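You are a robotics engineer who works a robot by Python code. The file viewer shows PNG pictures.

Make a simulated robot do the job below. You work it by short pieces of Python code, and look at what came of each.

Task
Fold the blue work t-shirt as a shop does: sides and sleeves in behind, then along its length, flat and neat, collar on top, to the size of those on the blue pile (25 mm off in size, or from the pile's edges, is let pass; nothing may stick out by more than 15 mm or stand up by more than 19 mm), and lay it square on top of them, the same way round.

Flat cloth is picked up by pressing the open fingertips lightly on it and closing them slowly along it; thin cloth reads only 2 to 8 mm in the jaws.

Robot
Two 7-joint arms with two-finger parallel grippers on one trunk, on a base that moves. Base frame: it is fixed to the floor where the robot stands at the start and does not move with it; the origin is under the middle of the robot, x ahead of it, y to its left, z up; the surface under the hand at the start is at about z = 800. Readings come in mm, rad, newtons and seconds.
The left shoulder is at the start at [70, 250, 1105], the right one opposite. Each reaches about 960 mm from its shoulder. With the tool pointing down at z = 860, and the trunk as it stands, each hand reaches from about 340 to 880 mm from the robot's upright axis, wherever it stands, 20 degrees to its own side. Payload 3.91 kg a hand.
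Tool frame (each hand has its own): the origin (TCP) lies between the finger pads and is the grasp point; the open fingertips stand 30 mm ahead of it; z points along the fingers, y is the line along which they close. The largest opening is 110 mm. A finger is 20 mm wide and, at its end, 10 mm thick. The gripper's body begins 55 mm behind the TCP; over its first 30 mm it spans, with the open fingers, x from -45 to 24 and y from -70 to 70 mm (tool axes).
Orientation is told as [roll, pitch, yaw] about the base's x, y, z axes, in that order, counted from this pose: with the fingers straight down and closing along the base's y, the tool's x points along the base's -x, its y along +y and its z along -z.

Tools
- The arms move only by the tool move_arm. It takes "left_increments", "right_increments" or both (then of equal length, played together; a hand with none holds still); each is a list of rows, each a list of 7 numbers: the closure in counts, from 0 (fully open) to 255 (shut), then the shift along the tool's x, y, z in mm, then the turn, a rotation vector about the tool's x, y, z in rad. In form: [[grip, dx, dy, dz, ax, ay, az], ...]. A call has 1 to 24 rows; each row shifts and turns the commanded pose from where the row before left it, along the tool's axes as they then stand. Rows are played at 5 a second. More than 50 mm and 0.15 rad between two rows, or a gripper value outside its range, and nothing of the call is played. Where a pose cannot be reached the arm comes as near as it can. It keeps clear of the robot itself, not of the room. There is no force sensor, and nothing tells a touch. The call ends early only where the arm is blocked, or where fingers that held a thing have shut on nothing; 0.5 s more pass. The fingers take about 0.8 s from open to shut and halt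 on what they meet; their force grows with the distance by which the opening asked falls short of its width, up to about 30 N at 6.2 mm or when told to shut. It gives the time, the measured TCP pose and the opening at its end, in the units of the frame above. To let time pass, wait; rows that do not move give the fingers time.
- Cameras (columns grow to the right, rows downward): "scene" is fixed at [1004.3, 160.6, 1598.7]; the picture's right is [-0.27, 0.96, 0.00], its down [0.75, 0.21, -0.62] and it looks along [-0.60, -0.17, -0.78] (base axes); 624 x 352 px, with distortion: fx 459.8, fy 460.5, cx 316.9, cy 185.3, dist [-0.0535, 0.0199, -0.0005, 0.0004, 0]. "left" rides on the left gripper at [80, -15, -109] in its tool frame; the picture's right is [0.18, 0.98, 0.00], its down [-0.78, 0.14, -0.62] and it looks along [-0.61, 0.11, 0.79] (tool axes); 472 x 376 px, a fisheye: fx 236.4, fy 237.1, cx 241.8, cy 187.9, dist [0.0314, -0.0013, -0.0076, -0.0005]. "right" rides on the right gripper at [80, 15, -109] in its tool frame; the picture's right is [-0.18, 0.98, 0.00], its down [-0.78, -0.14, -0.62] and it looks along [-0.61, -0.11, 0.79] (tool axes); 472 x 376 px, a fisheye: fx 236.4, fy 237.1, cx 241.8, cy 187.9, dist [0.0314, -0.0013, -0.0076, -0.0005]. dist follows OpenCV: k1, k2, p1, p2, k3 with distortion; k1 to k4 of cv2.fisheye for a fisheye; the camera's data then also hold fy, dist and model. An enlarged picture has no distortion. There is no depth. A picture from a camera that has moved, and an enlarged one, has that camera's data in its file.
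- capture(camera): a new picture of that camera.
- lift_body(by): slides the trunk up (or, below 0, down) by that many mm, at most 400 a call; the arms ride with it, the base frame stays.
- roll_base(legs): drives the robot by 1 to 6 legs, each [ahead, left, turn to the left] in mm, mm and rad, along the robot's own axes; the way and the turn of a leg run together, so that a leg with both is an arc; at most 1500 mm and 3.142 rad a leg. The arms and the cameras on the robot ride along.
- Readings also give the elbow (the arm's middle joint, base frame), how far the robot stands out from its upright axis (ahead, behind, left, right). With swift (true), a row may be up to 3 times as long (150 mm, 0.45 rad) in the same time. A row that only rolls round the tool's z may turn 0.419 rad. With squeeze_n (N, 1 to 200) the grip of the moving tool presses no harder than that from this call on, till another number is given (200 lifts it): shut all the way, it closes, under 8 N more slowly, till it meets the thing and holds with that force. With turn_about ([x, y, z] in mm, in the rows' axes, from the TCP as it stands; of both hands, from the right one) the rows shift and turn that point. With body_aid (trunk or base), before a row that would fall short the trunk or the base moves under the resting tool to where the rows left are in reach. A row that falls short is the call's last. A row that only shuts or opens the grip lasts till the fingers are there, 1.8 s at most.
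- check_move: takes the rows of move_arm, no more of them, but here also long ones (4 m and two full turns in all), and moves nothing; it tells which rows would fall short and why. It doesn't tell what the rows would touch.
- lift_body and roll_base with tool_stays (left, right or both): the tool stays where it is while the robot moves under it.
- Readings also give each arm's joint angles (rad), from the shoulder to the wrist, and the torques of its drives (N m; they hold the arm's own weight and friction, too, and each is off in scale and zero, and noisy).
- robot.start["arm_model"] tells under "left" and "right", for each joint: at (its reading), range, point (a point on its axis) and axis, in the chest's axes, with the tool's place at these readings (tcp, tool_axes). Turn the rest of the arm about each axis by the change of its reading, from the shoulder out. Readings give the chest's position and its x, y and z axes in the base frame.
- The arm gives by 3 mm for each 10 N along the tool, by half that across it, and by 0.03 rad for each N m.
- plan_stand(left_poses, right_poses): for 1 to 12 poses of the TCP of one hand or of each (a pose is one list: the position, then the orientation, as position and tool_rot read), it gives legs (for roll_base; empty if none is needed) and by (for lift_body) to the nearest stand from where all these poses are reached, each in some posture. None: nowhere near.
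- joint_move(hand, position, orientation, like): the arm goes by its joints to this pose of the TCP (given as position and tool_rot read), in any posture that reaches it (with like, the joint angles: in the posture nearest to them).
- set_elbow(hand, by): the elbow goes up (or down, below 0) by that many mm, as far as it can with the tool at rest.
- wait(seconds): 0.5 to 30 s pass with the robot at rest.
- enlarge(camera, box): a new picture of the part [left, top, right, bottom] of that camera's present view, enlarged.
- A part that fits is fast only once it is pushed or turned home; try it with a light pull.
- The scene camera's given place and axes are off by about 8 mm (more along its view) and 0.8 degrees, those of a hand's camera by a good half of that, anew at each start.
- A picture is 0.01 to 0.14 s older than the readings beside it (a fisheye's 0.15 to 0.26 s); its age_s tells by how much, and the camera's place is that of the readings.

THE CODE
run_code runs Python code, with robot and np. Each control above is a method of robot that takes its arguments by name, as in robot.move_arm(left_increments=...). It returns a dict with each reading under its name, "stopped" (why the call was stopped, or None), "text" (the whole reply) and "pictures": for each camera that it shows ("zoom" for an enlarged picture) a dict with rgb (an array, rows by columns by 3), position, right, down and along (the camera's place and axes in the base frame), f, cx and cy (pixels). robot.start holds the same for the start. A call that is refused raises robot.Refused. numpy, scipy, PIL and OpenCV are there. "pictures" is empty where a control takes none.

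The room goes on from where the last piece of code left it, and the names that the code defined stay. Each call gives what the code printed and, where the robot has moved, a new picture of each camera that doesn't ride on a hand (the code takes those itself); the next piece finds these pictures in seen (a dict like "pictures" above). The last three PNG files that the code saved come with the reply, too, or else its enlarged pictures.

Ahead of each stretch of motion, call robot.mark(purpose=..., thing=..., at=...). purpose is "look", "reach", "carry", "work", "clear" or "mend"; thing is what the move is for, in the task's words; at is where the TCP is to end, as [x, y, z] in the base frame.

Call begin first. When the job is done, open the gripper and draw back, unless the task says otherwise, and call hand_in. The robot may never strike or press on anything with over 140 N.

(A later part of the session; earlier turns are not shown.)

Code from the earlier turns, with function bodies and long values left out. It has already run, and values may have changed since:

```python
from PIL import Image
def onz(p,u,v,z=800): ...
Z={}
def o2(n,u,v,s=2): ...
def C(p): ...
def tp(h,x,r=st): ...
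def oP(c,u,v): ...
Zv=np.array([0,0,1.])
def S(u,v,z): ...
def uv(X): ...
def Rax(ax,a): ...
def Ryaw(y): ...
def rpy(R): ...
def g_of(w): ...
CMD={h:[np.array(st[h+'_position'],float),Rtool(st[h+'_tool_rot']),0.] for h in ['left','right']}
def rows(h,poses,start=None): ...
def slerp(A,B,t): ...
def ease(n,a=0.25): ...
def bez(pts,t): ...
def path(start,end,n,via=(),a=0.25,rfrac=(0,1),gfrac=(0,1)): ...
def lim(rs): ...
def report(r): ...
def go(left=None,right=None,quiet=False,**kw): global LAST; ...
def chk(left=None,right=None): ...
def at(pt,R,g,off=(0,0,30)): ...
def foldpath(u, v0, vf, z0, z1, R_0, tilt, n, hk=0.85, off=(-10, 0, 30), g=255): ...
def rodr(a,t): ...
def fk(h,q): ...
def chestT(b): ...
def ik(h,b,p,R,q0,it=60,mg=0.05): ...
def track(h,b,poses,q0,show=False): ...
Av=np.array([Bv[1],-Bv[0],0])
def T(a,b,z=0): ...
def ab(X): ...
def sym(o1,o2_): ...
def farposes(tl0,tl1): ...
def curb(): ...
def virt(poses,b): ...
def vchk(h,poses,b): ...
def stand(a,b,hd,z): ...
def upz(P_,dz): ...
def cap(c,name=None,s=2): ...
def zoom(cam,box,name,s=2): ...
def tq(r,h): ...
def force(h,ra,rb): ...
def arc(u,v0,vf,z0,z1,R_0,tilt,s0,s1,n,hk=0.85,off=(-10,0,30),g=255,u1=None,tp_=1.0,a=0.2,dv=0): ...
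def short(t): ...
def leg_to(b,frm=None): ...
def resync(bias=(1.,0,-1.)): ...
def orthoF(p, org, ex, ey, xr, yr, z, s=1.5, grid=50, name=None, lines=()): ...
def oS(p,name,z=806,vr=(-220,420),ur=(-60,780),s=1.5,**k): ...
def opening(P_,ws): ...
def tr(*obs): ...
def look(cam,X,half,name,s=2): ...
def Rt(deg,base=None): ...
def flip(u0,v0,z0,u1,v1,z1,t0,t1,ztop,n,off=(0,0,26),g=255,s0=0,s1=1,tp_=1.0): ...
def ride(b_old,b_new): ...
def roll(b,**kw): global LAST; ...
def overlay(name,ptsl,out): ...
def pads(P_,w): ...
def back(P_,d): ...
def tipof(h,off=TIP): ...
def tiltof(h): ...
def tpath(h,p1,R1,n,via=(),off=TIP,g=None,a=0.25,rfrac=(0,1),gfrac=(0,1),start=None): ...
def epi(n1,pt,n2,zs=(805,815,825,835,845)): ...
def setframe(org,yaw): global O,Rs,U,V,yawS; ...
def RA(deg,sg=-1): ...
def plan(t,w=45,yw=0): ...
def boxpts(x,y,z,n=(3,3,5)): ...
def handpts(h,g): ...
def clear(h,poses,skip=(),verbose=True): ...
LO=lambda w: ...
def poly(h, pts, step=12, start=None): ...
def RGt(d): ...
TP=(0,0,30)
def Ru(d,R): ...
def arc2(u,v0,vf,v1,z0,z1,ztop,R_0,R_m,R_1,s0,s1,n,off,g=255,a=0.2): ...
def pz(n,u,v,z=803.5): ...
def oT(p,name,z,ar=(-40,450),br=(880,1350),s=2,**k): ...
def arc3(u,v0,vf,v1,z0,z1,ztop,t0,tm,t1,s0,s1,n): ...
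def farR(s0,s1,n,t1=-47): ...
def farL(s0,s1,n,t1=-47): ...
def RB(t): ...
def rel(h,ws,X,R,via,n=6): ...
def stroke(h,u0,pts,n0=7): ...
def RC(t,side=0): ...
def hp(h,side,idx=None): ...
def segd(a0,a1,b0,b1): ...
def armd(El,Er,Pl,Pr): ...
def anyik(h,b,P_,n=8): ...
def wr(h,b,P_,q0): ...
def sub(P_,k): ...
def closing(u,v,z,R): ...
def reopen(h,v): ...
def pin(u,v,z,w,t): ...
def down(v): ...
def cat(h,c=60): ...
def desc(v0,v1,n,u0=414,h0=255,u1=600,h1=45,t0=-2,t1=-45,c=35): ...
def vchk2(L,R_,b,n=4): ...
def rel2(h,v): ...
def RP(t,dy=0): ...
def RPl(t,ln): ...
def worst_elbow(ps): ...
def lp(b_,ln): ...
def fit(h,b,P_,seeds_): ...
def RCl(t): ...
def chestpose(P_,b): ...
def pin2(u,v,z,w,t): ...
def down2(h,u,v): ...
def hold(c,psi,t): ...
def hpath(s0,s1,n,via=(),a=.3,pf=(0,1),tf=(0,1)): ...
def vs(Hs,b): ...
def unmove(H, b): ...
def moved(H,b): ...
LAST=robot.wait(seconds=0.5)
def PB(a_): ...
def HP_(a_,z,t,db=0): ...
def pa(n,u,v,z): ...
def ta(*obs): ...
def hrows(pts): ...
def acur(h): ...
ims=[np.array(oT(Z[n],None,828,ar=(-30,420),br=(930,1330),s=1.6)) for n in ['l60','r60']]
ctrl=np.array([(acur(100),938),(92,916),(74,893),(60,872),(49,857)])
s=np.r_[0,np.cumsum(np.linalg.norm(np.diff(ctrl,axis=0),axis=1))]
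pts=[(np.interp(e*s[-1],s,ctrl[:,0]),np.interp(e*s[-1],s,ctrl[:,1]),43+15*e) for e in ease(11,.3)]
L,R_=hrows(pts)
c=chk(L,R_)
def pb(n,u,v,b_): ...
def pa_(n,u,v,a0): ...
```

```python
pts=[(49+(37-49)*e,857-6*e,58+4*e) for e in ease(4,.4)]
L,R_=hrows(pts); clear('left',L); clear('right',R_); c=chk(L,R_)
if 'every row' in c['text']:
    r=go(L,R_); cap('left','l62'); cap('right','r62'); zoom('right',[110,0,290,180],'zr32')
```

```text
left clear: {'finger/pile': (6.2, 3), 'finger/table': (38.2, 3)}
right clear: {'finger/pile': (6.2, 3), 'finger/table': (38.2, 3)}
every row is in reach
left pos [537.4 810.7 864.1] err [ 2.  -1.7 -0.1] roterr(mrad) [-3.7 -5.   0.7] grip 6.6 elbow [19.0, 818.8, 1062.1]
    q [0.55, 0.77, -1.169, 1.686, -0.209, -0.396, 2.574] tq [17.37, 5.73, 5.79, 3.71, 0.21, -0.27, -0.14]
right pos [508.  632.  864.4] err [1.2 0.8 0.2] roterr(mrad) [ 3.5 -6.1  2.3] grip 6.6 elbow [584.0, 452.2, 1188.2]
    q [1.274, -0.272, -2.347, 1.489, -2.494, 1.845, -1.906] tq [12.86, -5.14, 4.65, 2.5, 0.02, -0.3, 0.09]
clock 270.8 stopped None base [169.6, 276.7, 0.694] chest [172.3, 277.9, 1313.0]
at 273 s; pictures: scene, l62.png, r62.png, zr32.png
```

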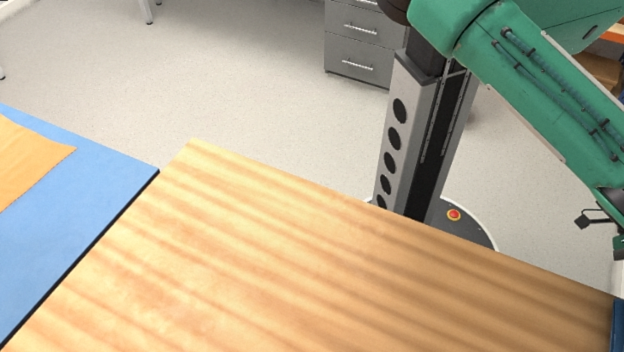

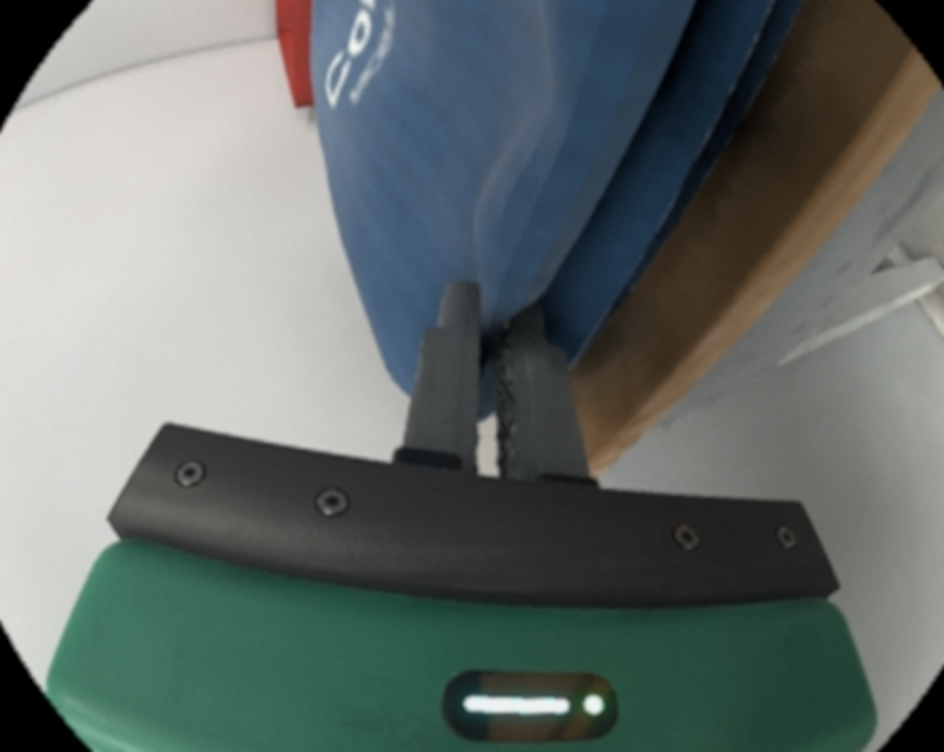

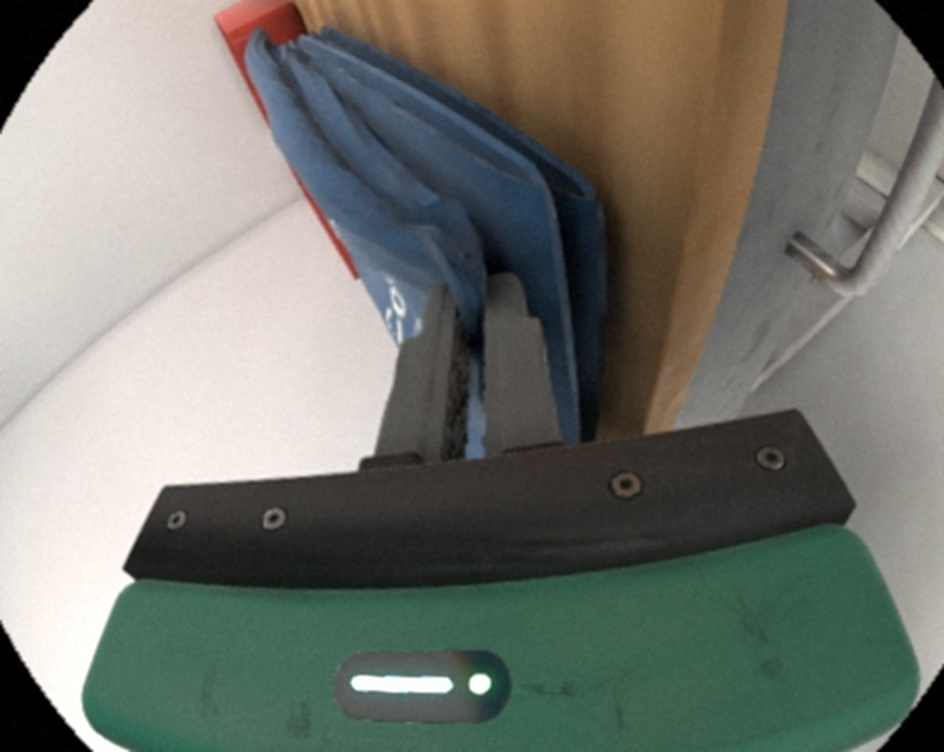

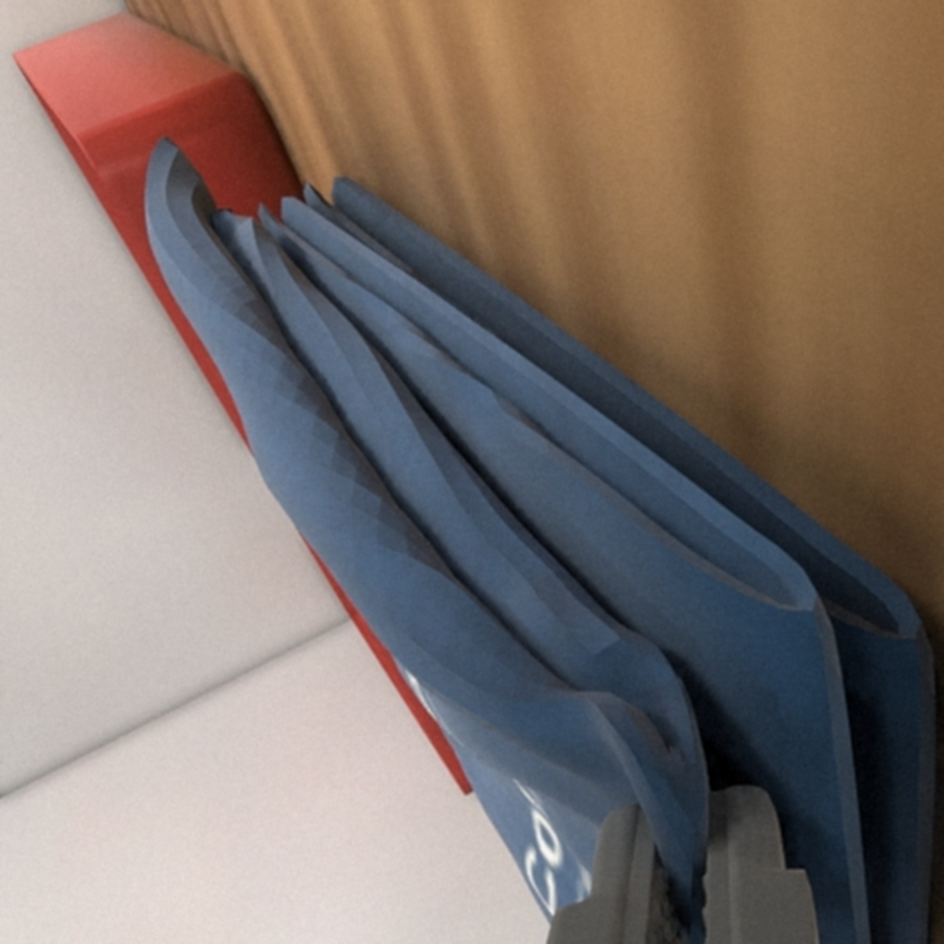

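```python
print(pa('zr30',862,610,828),pa('zr32',815,600,828),pa('zr30',243,226,827),pa('zr32',287,197,827))
def rel3(h,i):
    e=CMD[h]; low=tipof(h,(0,3.5,30))
    o=[at(low,e[1],g_of(w),(0,w/2,30)) for w in (18,28,34)]
    tip=o[-1][0]+o[-1][1]@np.array(TP,float)
    tgt=hold(*HP_(60,1010,22))[i]; X=tgt[0]+tgt[1]@np.array(TP,float)
    return o+tpath(h,X,tgt[1],16,start=o[-1],off=TP,via=[tip-50*Av+8*Zv,tip-55*Av+70*Zv],rfrac=(.12,1))
L,R_=rel3('left',0),rel3('right',1)
for p in L[2:9]: print(ab(p[0]+p[1]@np.array([0,17,30.])))
print(lim(rows('left',L))); clear('left',L); clear('right',R_); c=chk(L,R_)
if 'every row' in c['text']:
    robot.mark(purpose='clear',thing='folded blue t-shirt on the blue pile',at=[float(x) for x in L[-1][0]])
    r=go(L,R_); print(ab(r['left_elbow'])); cap('left','l63'); cap('right','r63')
```

```text
[ 36.9 974.5 828. ] [ 30.3 971.5 828. ] [335.1 975.4 827. ] [325.9 974.4 827. ]
[  33.9 1196.1  847.9]
[  30.2 1196.1  848.6]
[  23.2 1196.1  850.7]
[  13.7 1196.1  855.6]
[   3.  1196.1  865.9]
[  -3.5 1196.1  879.1]
[  -6.  1196.2  893.4]
(np.float64(15.5), np.float64(0.06))
left clear: {'finger/table': (36.4, 0), 'finger/pile': (4.4, 0)}
right clear: {'finger/table': (36.4, 0), 'finger/pile': (4.4, 0)}
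every row is in reach
left pos [ 573.   805.7 1035. ] err [ 0.8 -0.4 -1.1] roterr(mrad) [-6.9 -5.3  4. ] grip 34.3 elbow [150.0, 892.8, 1227.1]
    q [1.302, 0.686, -1.51, 1.829, 0.883, -1.262, 1.991] tq [29.07, 1.05, 12.46, 1.59, -0.25, -0.06, -0.11]
right pos [ 544.5  624.9 1034.9] err [ 0.9  0.  -1.2] roterr(mrad) [ 3.2 -2.   0.2] grip 33.9 elbow [729.8, 329.1, 1294.0]
    q [1.538, 0.216, -1.84, 1.963, -2.204, 1.506, -2.053] tq [17.52, -0.82, 6.72, 0.75, -0.36, 0.12, 0.05]
clock 277.1 stopped None base [169.5, 276.7, 0.694] chest [174.3, 278.5, 1311.5]
[-382.9 1198.7 1227.1]
at 277 s; pictures: scene, l63.png, r63.png
```

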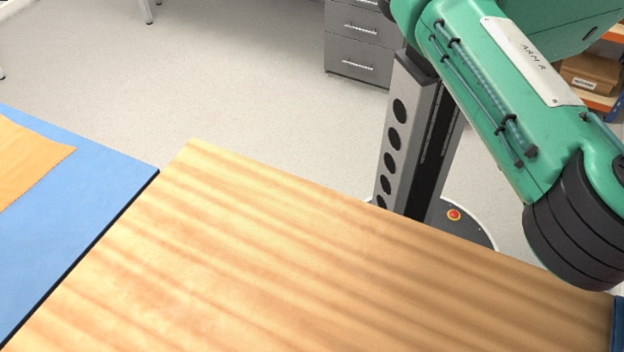

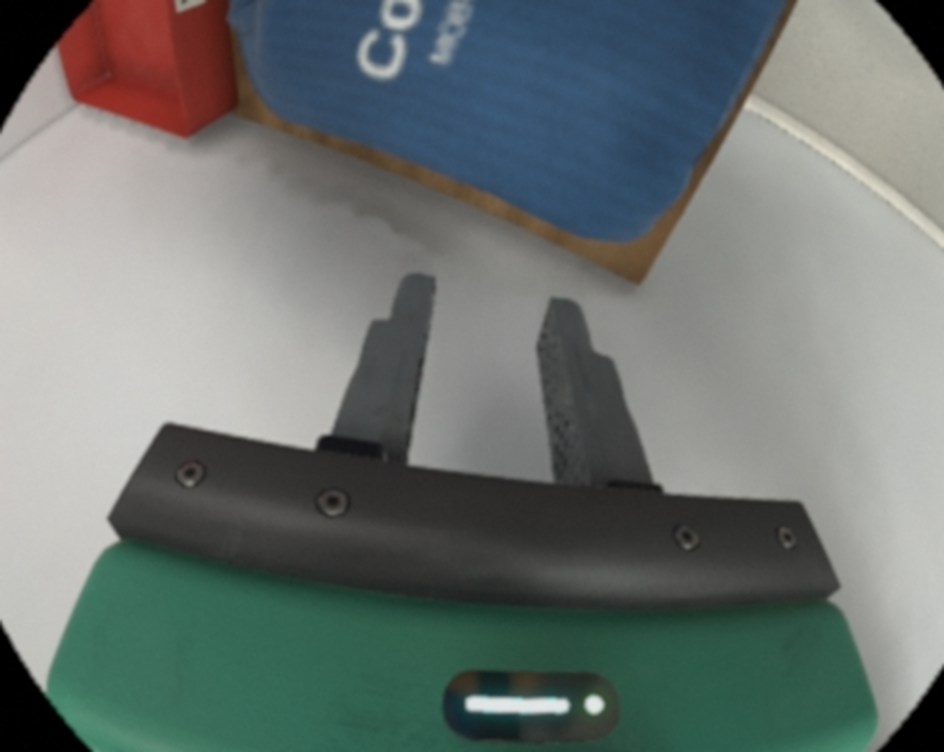

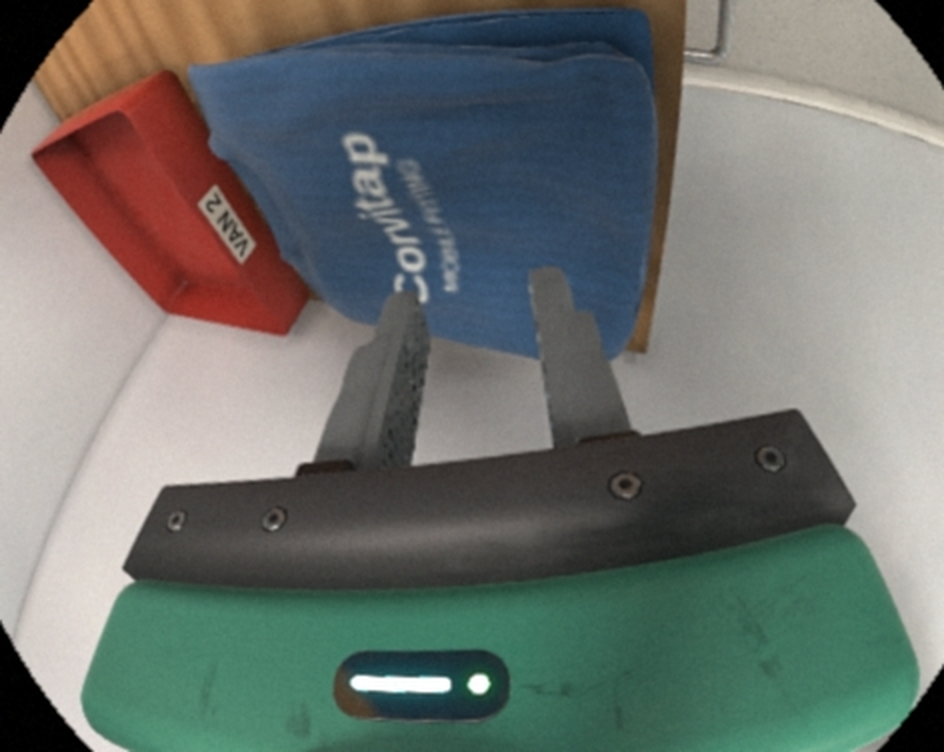

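```python
zoom('right',[80,0,260,180],'zr33'); zoom('right',[200,0,350,150],'zr34'); zoom('left',[100,0,240,110],'zl33')
print(ab(C(Z['r63'])['position']),ab(C(Z['l63'])['position']))
```

```text
[   9.7  900.7 1093.2] [  34.4 1081.7 1103.5]
at 277 s; pictures: zr33.png, zr34.png, zl33.png
```

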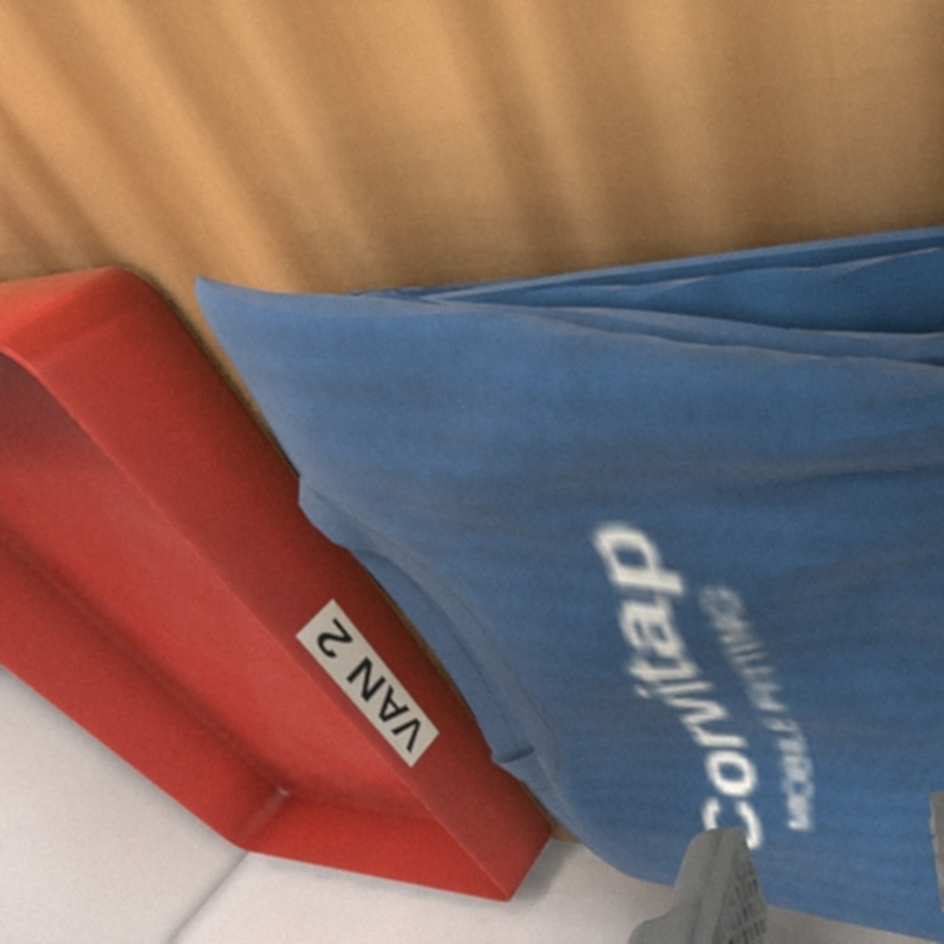

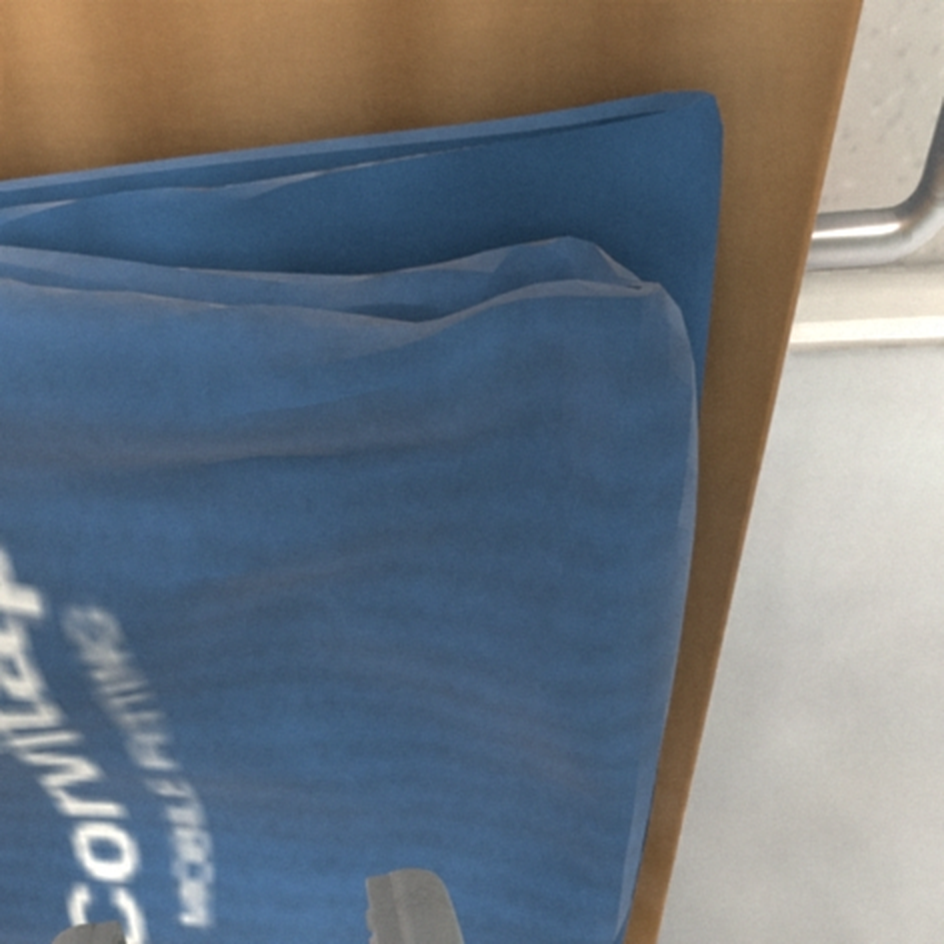

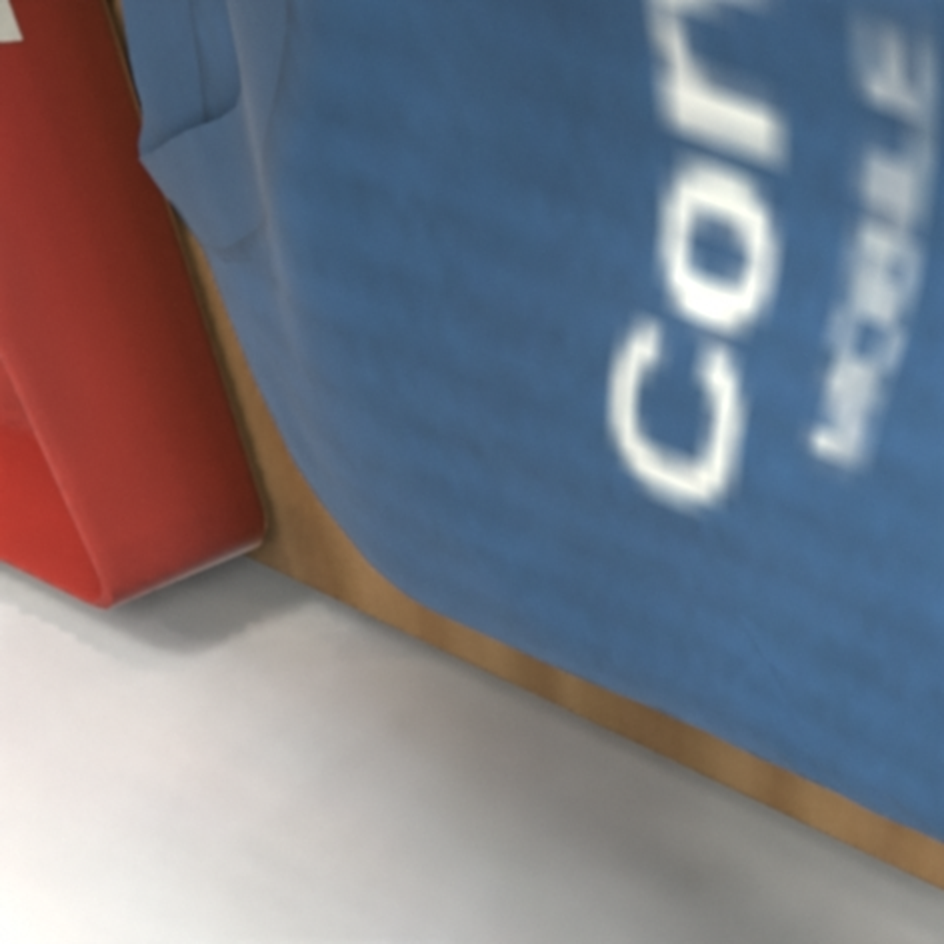

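```python
ims=[np.array(oT(Z[n],None,855,ar=(-30,440),br=(930,1330),s=1.8)) for n in ['l63','r63']]
Image.fromarray(np.hstack(ims)).save('o63.png')
zoom('left',[240,0,400,150],'zl34'); zoom('scene',[570,285,624,352],'zs34');
```

```text
at 277 s; pictures: o63.png, zl34.png, zs34.png
```

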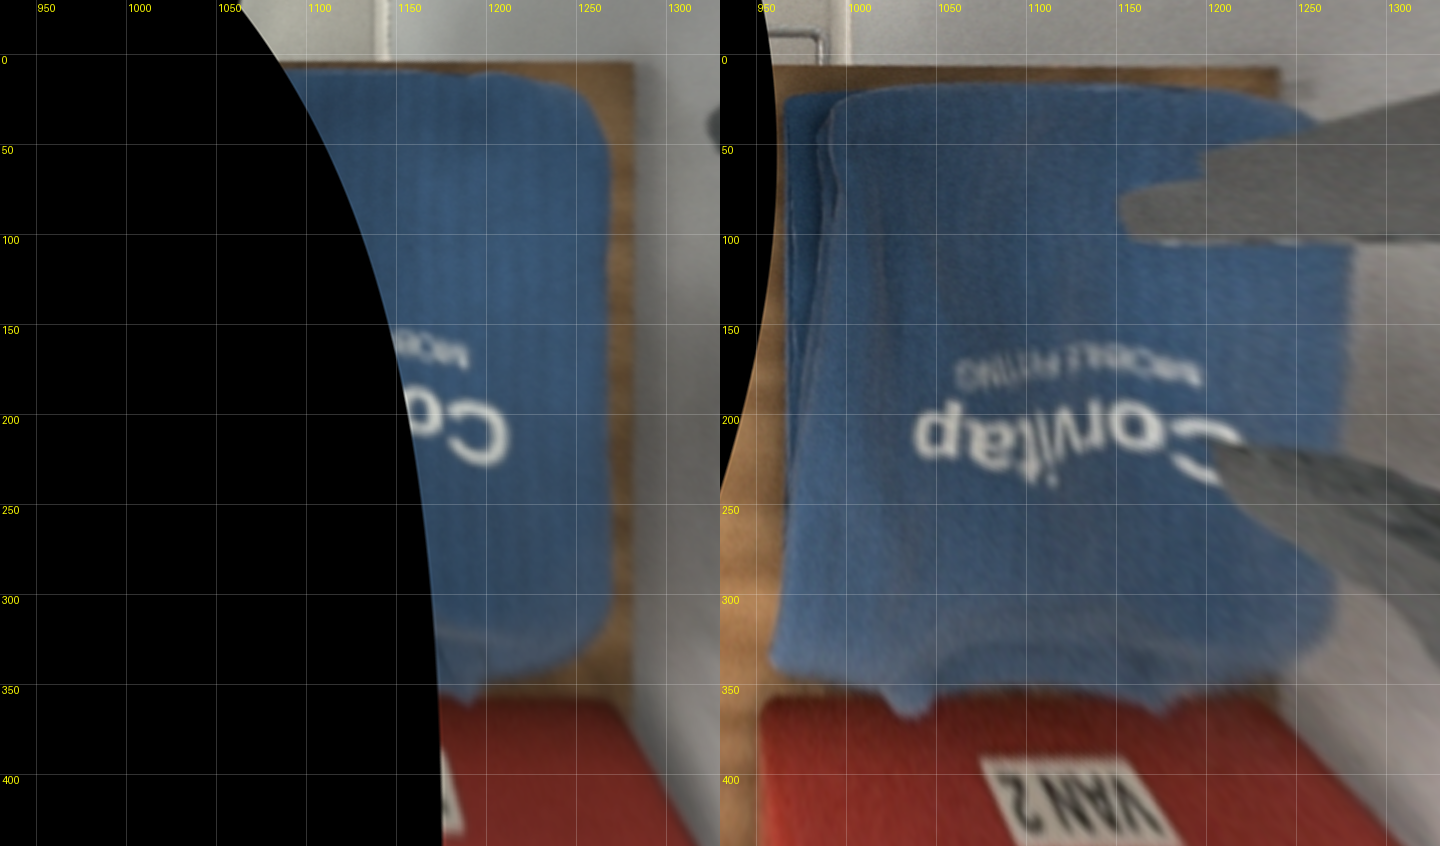

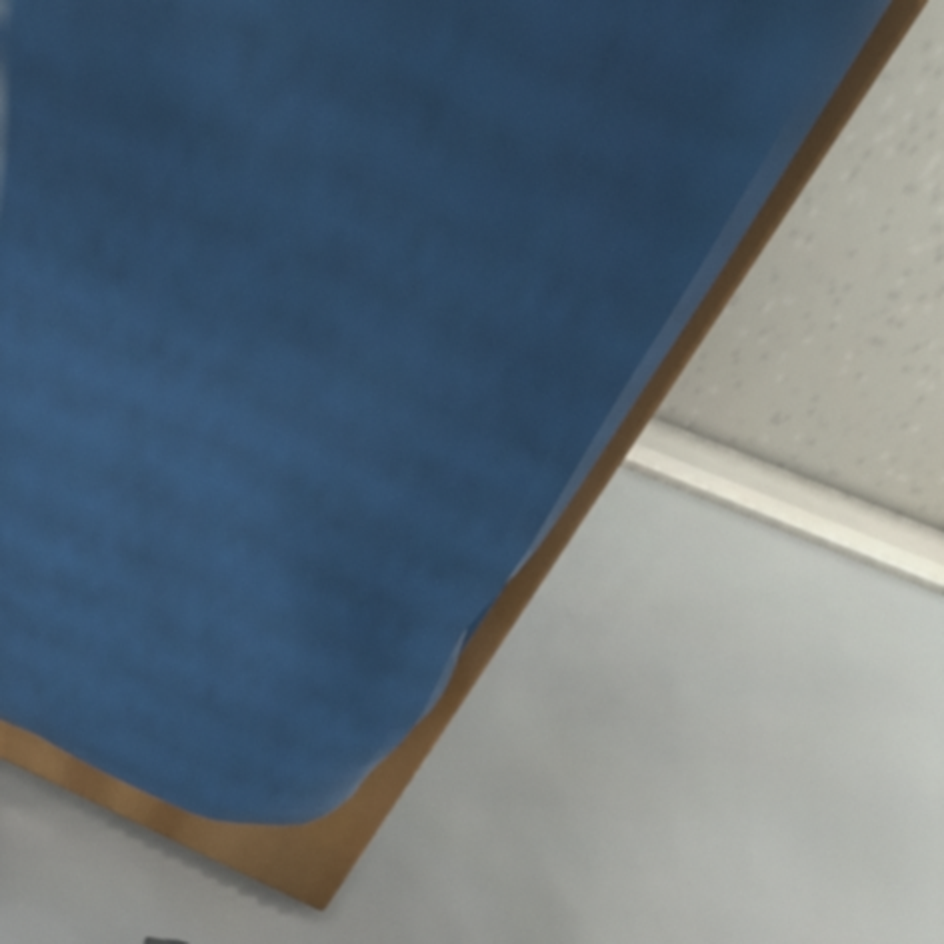

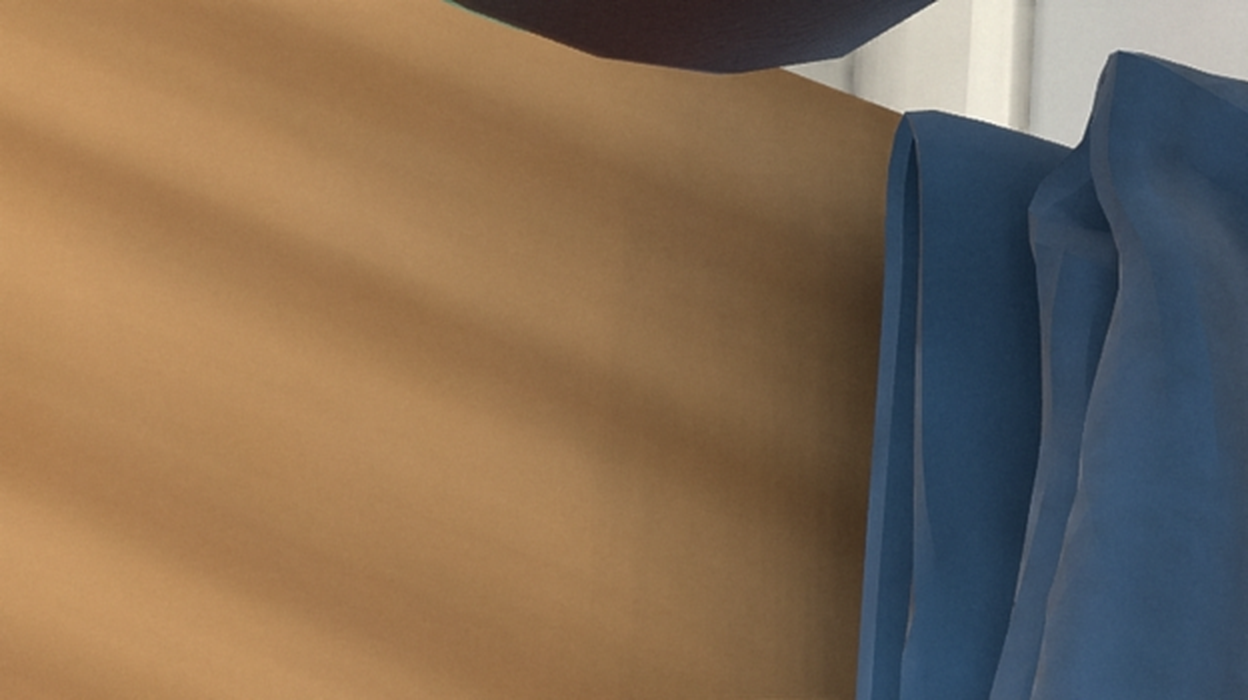

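```python
zoom('right',[180,105,250,175],'zr35'); zoom('left',[165,0,245,60],'zl35')
print('table corner',ta(o2('l63',641,284),o2('r63',646,352)))
print('bin top corner',ta(o2('zl33',105,607),o2('zr33',507,900)),'bin foot',ta(o2('zl33',265,540),o2('zr33',552,836)))
print('label',ta(o2('zl33',22,40),o2('zr33',438,733)))
print('neck tip L',ta(o2('zl33',140,158),o2('zr33',494,760)))
print('near right corner',ta(o2('zs34',1118,52),o2('zr34',660,286)),'low',ta(o2('zs34',1030,208),o2('zr34',570,237)),'pile corner',ta(o2('zs34',908,113),o2('zr34',712,95)))
```

```text
table corner (array([   1. , 1326.3,  794.9]), array([5.1, 5.1]))
bin top corner (array([ 456.6, 1327.6,  857.3]), array([2.4, 2.4])) bin foot (array([ 445.4, 1320.9,  795.1]), array([4., 4.]))
label (array([ 436.8, 1188.7,  823.9]), array([3.4, 3.4]))
neck tip L (array([ 396.7, 1200.6,  830.2]), array([2.6, 2.6]))
near right corner (array([ 27.6, 983.4, 877.2]), array([0.3, 0.3])) low (array([ 46.8, 983.7, 851.9]), array([1.1, 1.1])) pile corner (array([ 25.9, 970.2, 836.6]), array([1.2, 1.2]))
at 277 s; pictures: zr35.png, zl35.png
```

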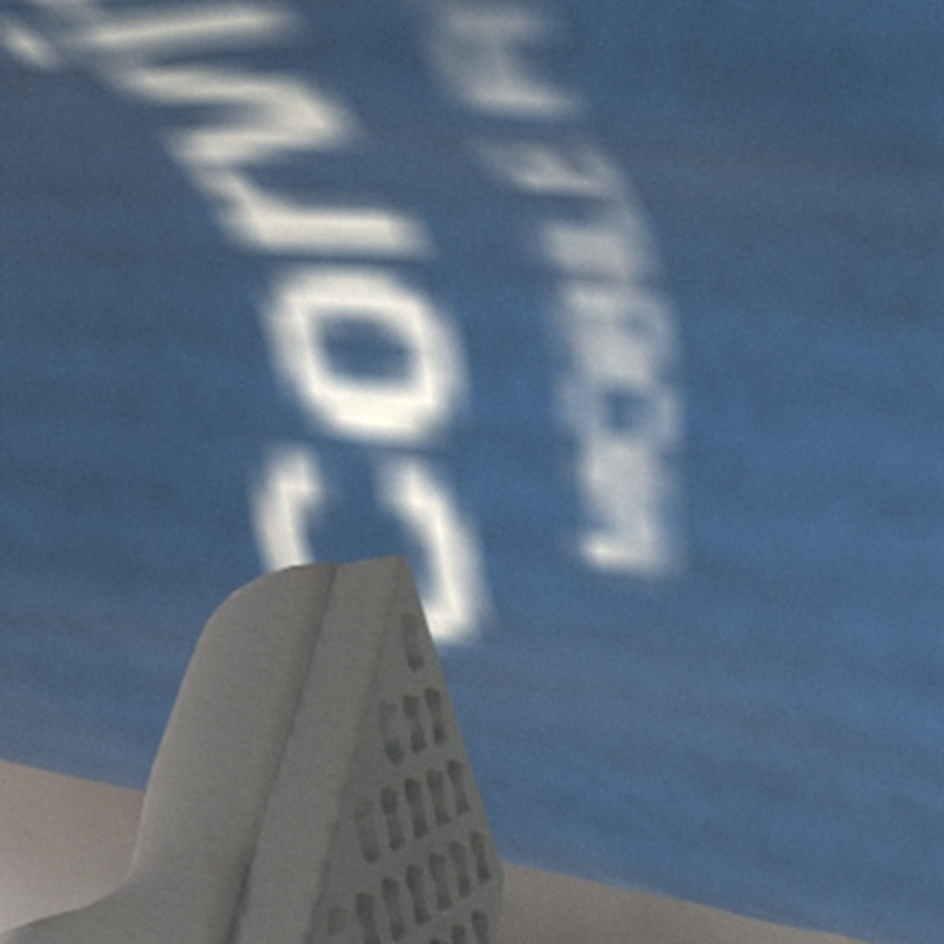

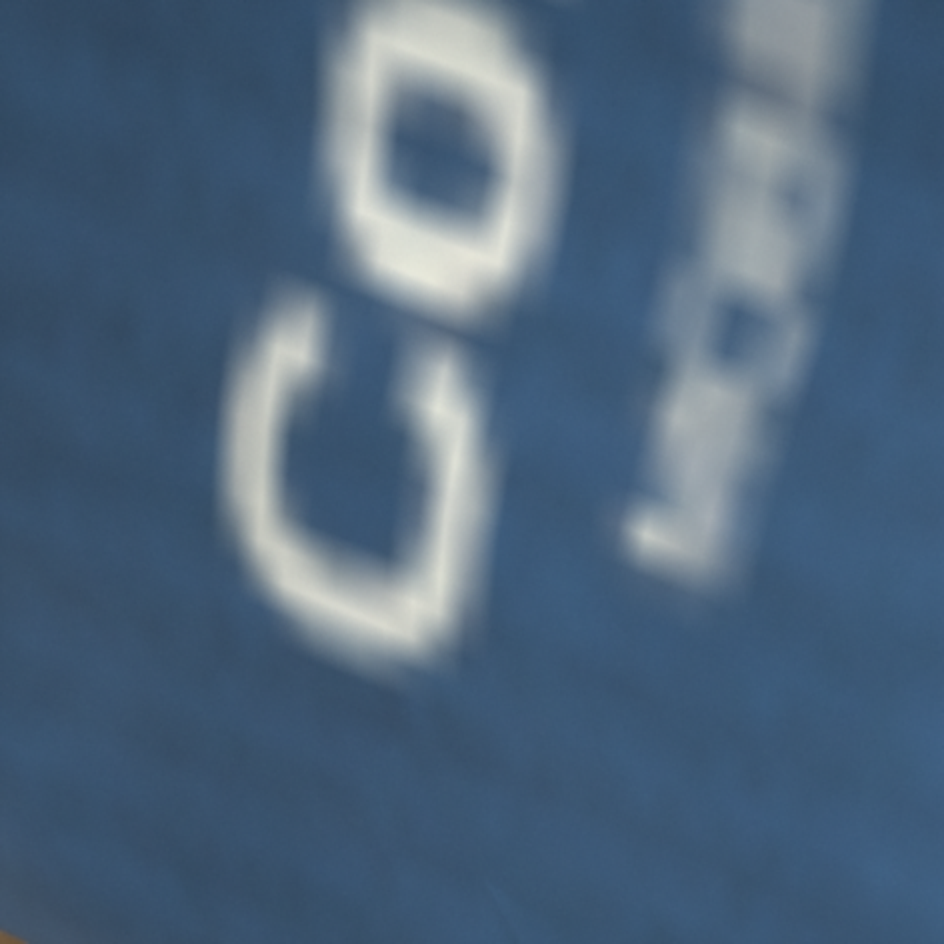

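```python
print('o',ta(o2('zl35',440,150),o2('zr35',365,350)))
print('O',ta(o2('zl35',738,328),o2('zr35',625,412)))
print('M',ta(o2('zl35',645,532),o2('zr35',600,550)))
print('C end',ta(o2('zl35',295,345),o2('zr35',292,490)))
print('C bend',ta(o2('zl35',415,615),o2('zr35',450,610)))
```

```text
o (array([ 203.8, 1163.4,  851.5]), array([3.6, 3.6]))
O (array([ 166.4, 1166.7,  853.9]), array([3.6, 3.6]))
M (array([ 171.1, 1184. ,  862.5]), array([3.6, 3.6]))
C end (array([ 216.7, 1181.5,  861.1]), array([3.9, 3.9]))
C bend (array([ 199.9, 1201.8,  862.1]), array([2.8, 2.8]))
at 277 s; pictures: none, as the robot has not moved
```

```python
RV=RP(0,np.radians(1))
rfree=LAST
P1=tpath('right',T(48,996,843),RV,12,via=[T(48,996,930)],off=TP,g=g_of(20),rfrac=(0,.7),gfrac=(0,.5),a=.4)
clear('right',P1); c=chk(None,P1)
if 'every row' in c['text']:
    robot.mark(purpose='work',thing='pat the folded blue t-shirt flat',at=[float(x) for x in P1[-1][0]])
    r=go(None,P1); print(force('right',rfree,r)); zoom('scene',[570,285,624,352],'zs35'); cap('right','r64')
```

```text
right clear: {'finger/pile': (10.0, 11)}
every row is in reach
left pos [ 573.2  805.  1034.2] err [ 1.  -1.1 -1.9] roterr(mrad) [-7.  -6.3  3.7] grip 34.3 elbow [150.0, 892.8, 1227.1]
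    q [1.3, 0.684, -1.511, 1.824, 0.881, -1.258, 1.99] tq [28.69, 0.68, 12.04, 1.03, -0.16, -0.02, -0.15]
right pos [539.9 619.9 877.8] err [0.5 1.2 4.8] roterr(mrad) [10.4 -4.7  0.3] grip 20.0 elbow [717.0, 315.1, 1189.8]
    q [1.271, 0.222, -1.841, 1.599, -1.902, 1.251, -2.389] tq [13.51, -1.13, 3.53, 1.21, -0.11, -0.3, 0.09]
clock 280.0 stopped None base [169.5, 276.7, 0.694] chest [173.4, 277.3, 1311.6]
[ 2.3 -0.6  7.4]
at 280 s; pictures: scene, zs35.png, r64.png
```

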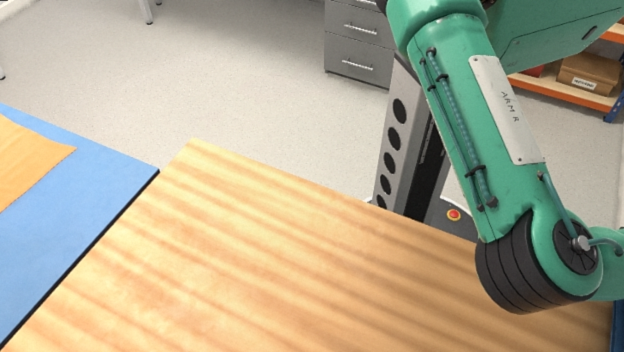

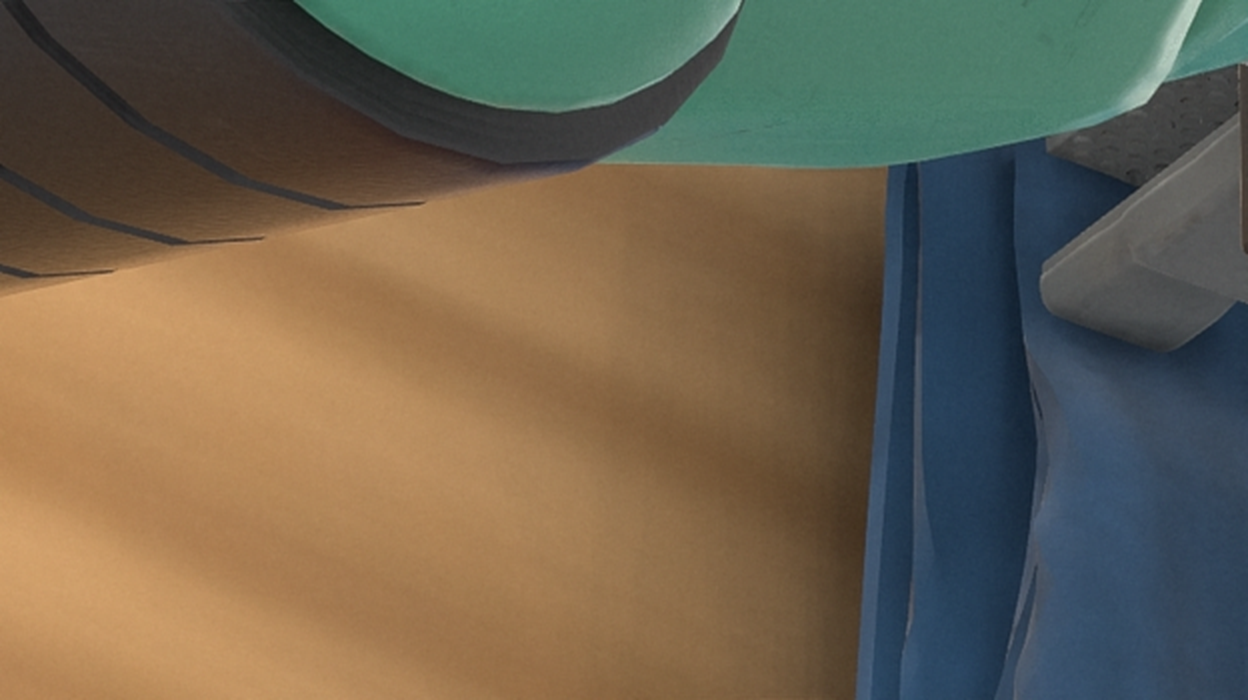

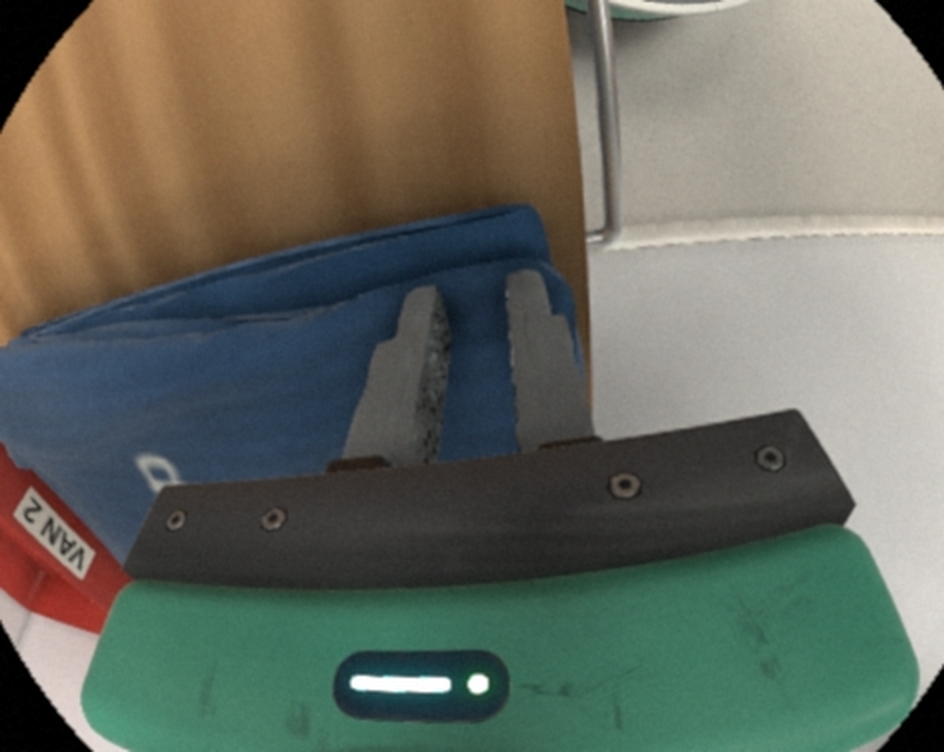

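```python
P2=tpath('right',T(300,965,935),RV,15,via=[T(48,996,930),T(120,985,945)],off=TP,g=255,gfrac=(.3,.8),a=.3)
print(lim(rows('right',P2))); clear('right',P2); c=chk(None,P2)
if 'every row' in c['text']:
    robot.mark(purpose='reach',thing='overhanging shoulder of the folded blue t-shirt',at=[float(x) for x in P2[-1][0]])
    r=go(None,P2); rfree=r; zoom('scene',[570,285,624,352],'zs36'); cap('right','r65'); look('right',T(330,985,845),70,'zr36')
```

```text
(np.float64(26.0), np.float64(0.0))
right clear: {'finger/pile': (16.8, 0)}
every row is in reach
left pos [ 573.8  805.4 1034. ] err [ 1.6 -0.7 -2.1] roterr(mrad) [-6.9 -5.3  4. ] grip 34.3 elbow [150.0, 892.8, 1227.1]
    q [1.3, 0.686, -1.51, 1.827, 0.881, -1.26, 1.991] tq [28.99, 1.12, 11.99, 1.49, -0.2, -0.08, -0.12]
right pos [783.3 545.4 964.2] err [ 1.   0.8 -0.8] roterr(mrad) [5.1 0.2 2.3] grip 0.0 elbow [777.0, 183.9, 1256.0]
    q [1.417, 0.597, -1.74, 1.496, -1.686, 1.299, -2.937] tq [19.92, 0.21, 6.96, 0.8, 0.01, 0.05, 0.05]
clock 284.0 stopped None base [169.5, 276.7, 0.694] chest [175.0, 278.2, 1311.5]
at 284 s; pictures: scene, zs36.png, r65.png, zr36.png
```

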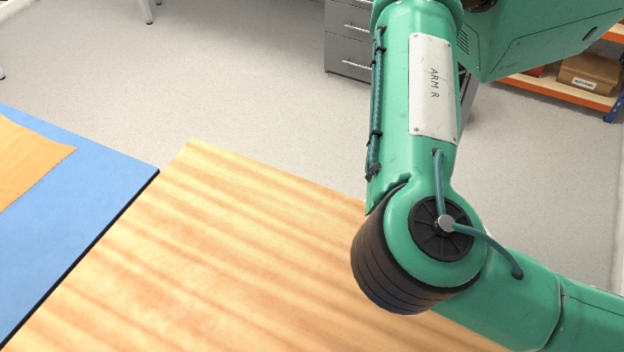

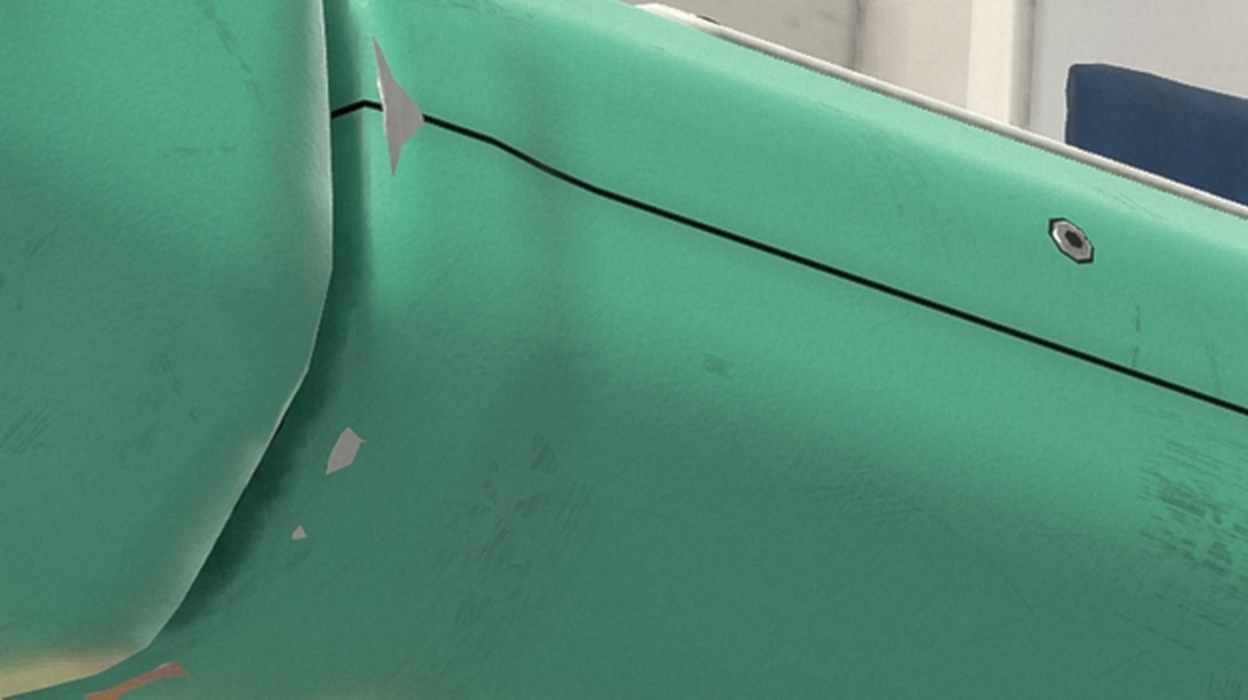

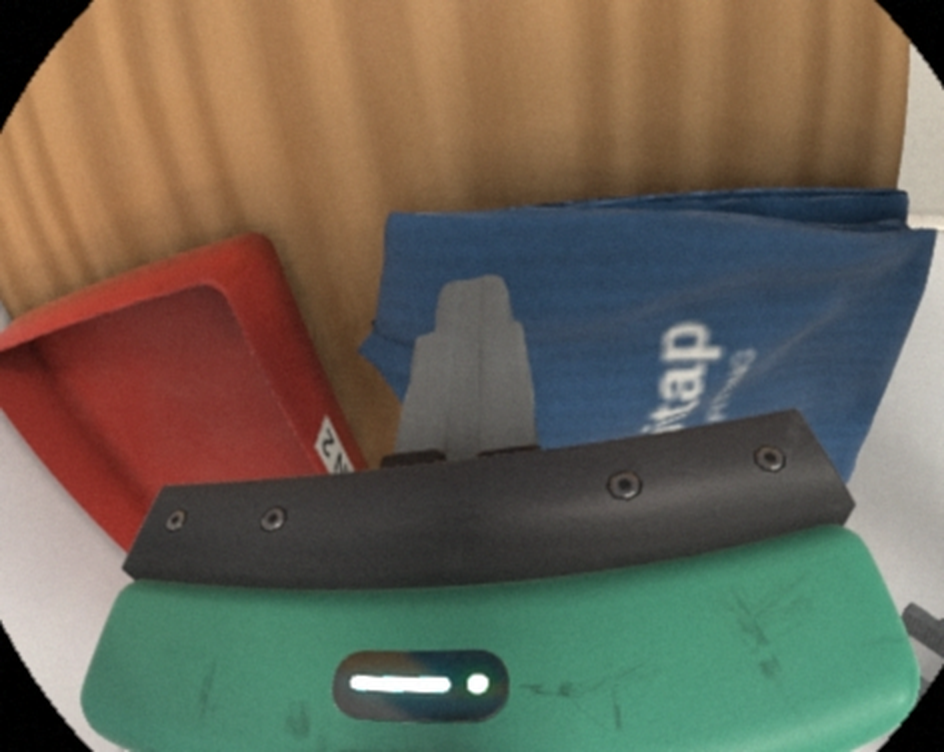

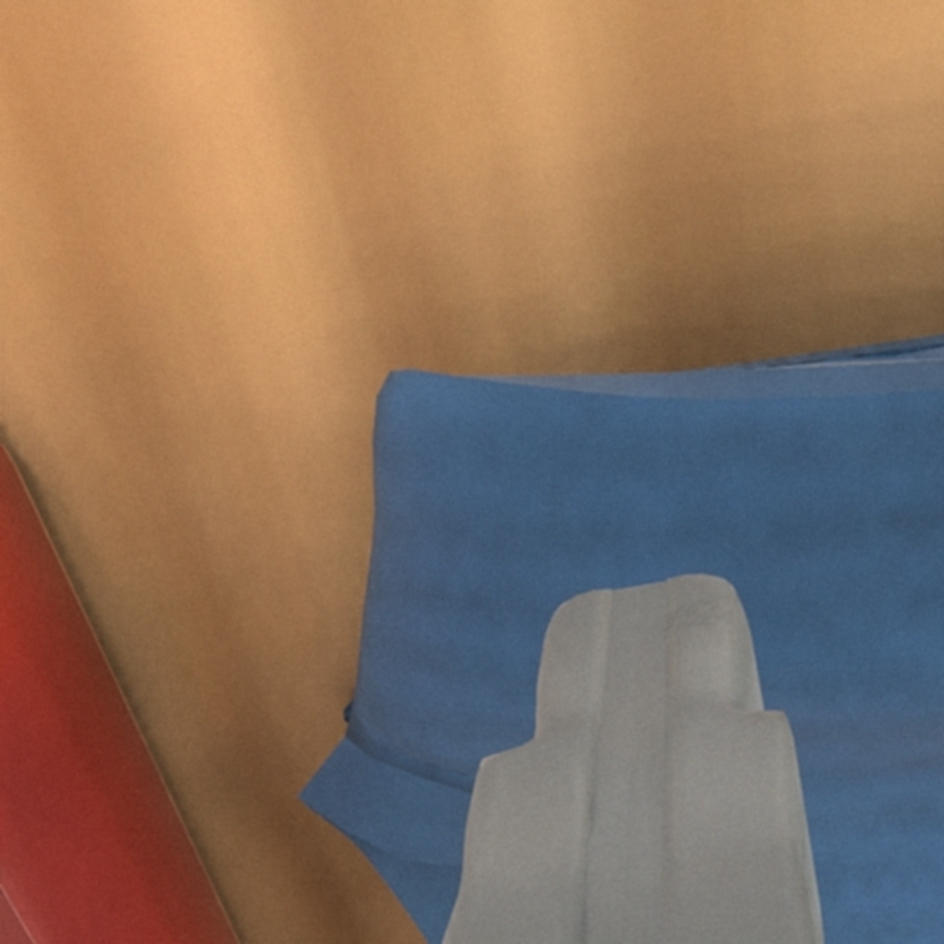

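```python
zoom('right',[400,70,472,150],'zr37'); zoom('right',[290,140,400,230],'zr38')
print('shoulder',ta(o2('zr33',197,277),o2('zr36',392,372)))
print('neck tip R',ta(o2('zr33',335,543),o2('zr36',300,797)),ta(o2('zr33',300,505),o2('zr36',347,735)))
print('bin corner foot',ta(o2('zr33',122,267),o2('r65',258,233)))
print('p hole',ta(o2('zr33',628,553),o2('r65',686,339)))
print('corner',ta(o2('zs36',1072,66),o2('r65',936,231)),'pile corner',ta(o2('zr34',712,95),o2('r65',905,192)))
ims=[np.array(oT(Z[n],None,855,ar=(-30,440),br=(930,1150),s=2)) for n in ['r63','r65']]
Image.fromarray(np.hstack(ims)).save('o65.png')
```

```text
shoulder (array([341.2, 956.7, 849.5]), array([1.7, 1.7]))
neck tip R (array([ 390.8, 1051.7,  830.9]), array([8.6, 8.6])) (array([ 369.1, 1025.8,  849.3]), array([7.1, 7.1]))
bin corner foot (array([436.9, 961.6, 807.1]), array([0.8, 0.8]))
p hole (array([ 200.7, 1039.6,  865.4]), array([2.3, 2.3]))
corner (array([ 15.1, 986.6, 851.6]), array([1.3, 1.3])) pile corner (array([ 26.7, 971.6, 826.3]), array([2.5, 2.5]))
at 284 s; pictures: zr37.png, zr38.png, o65.png
```

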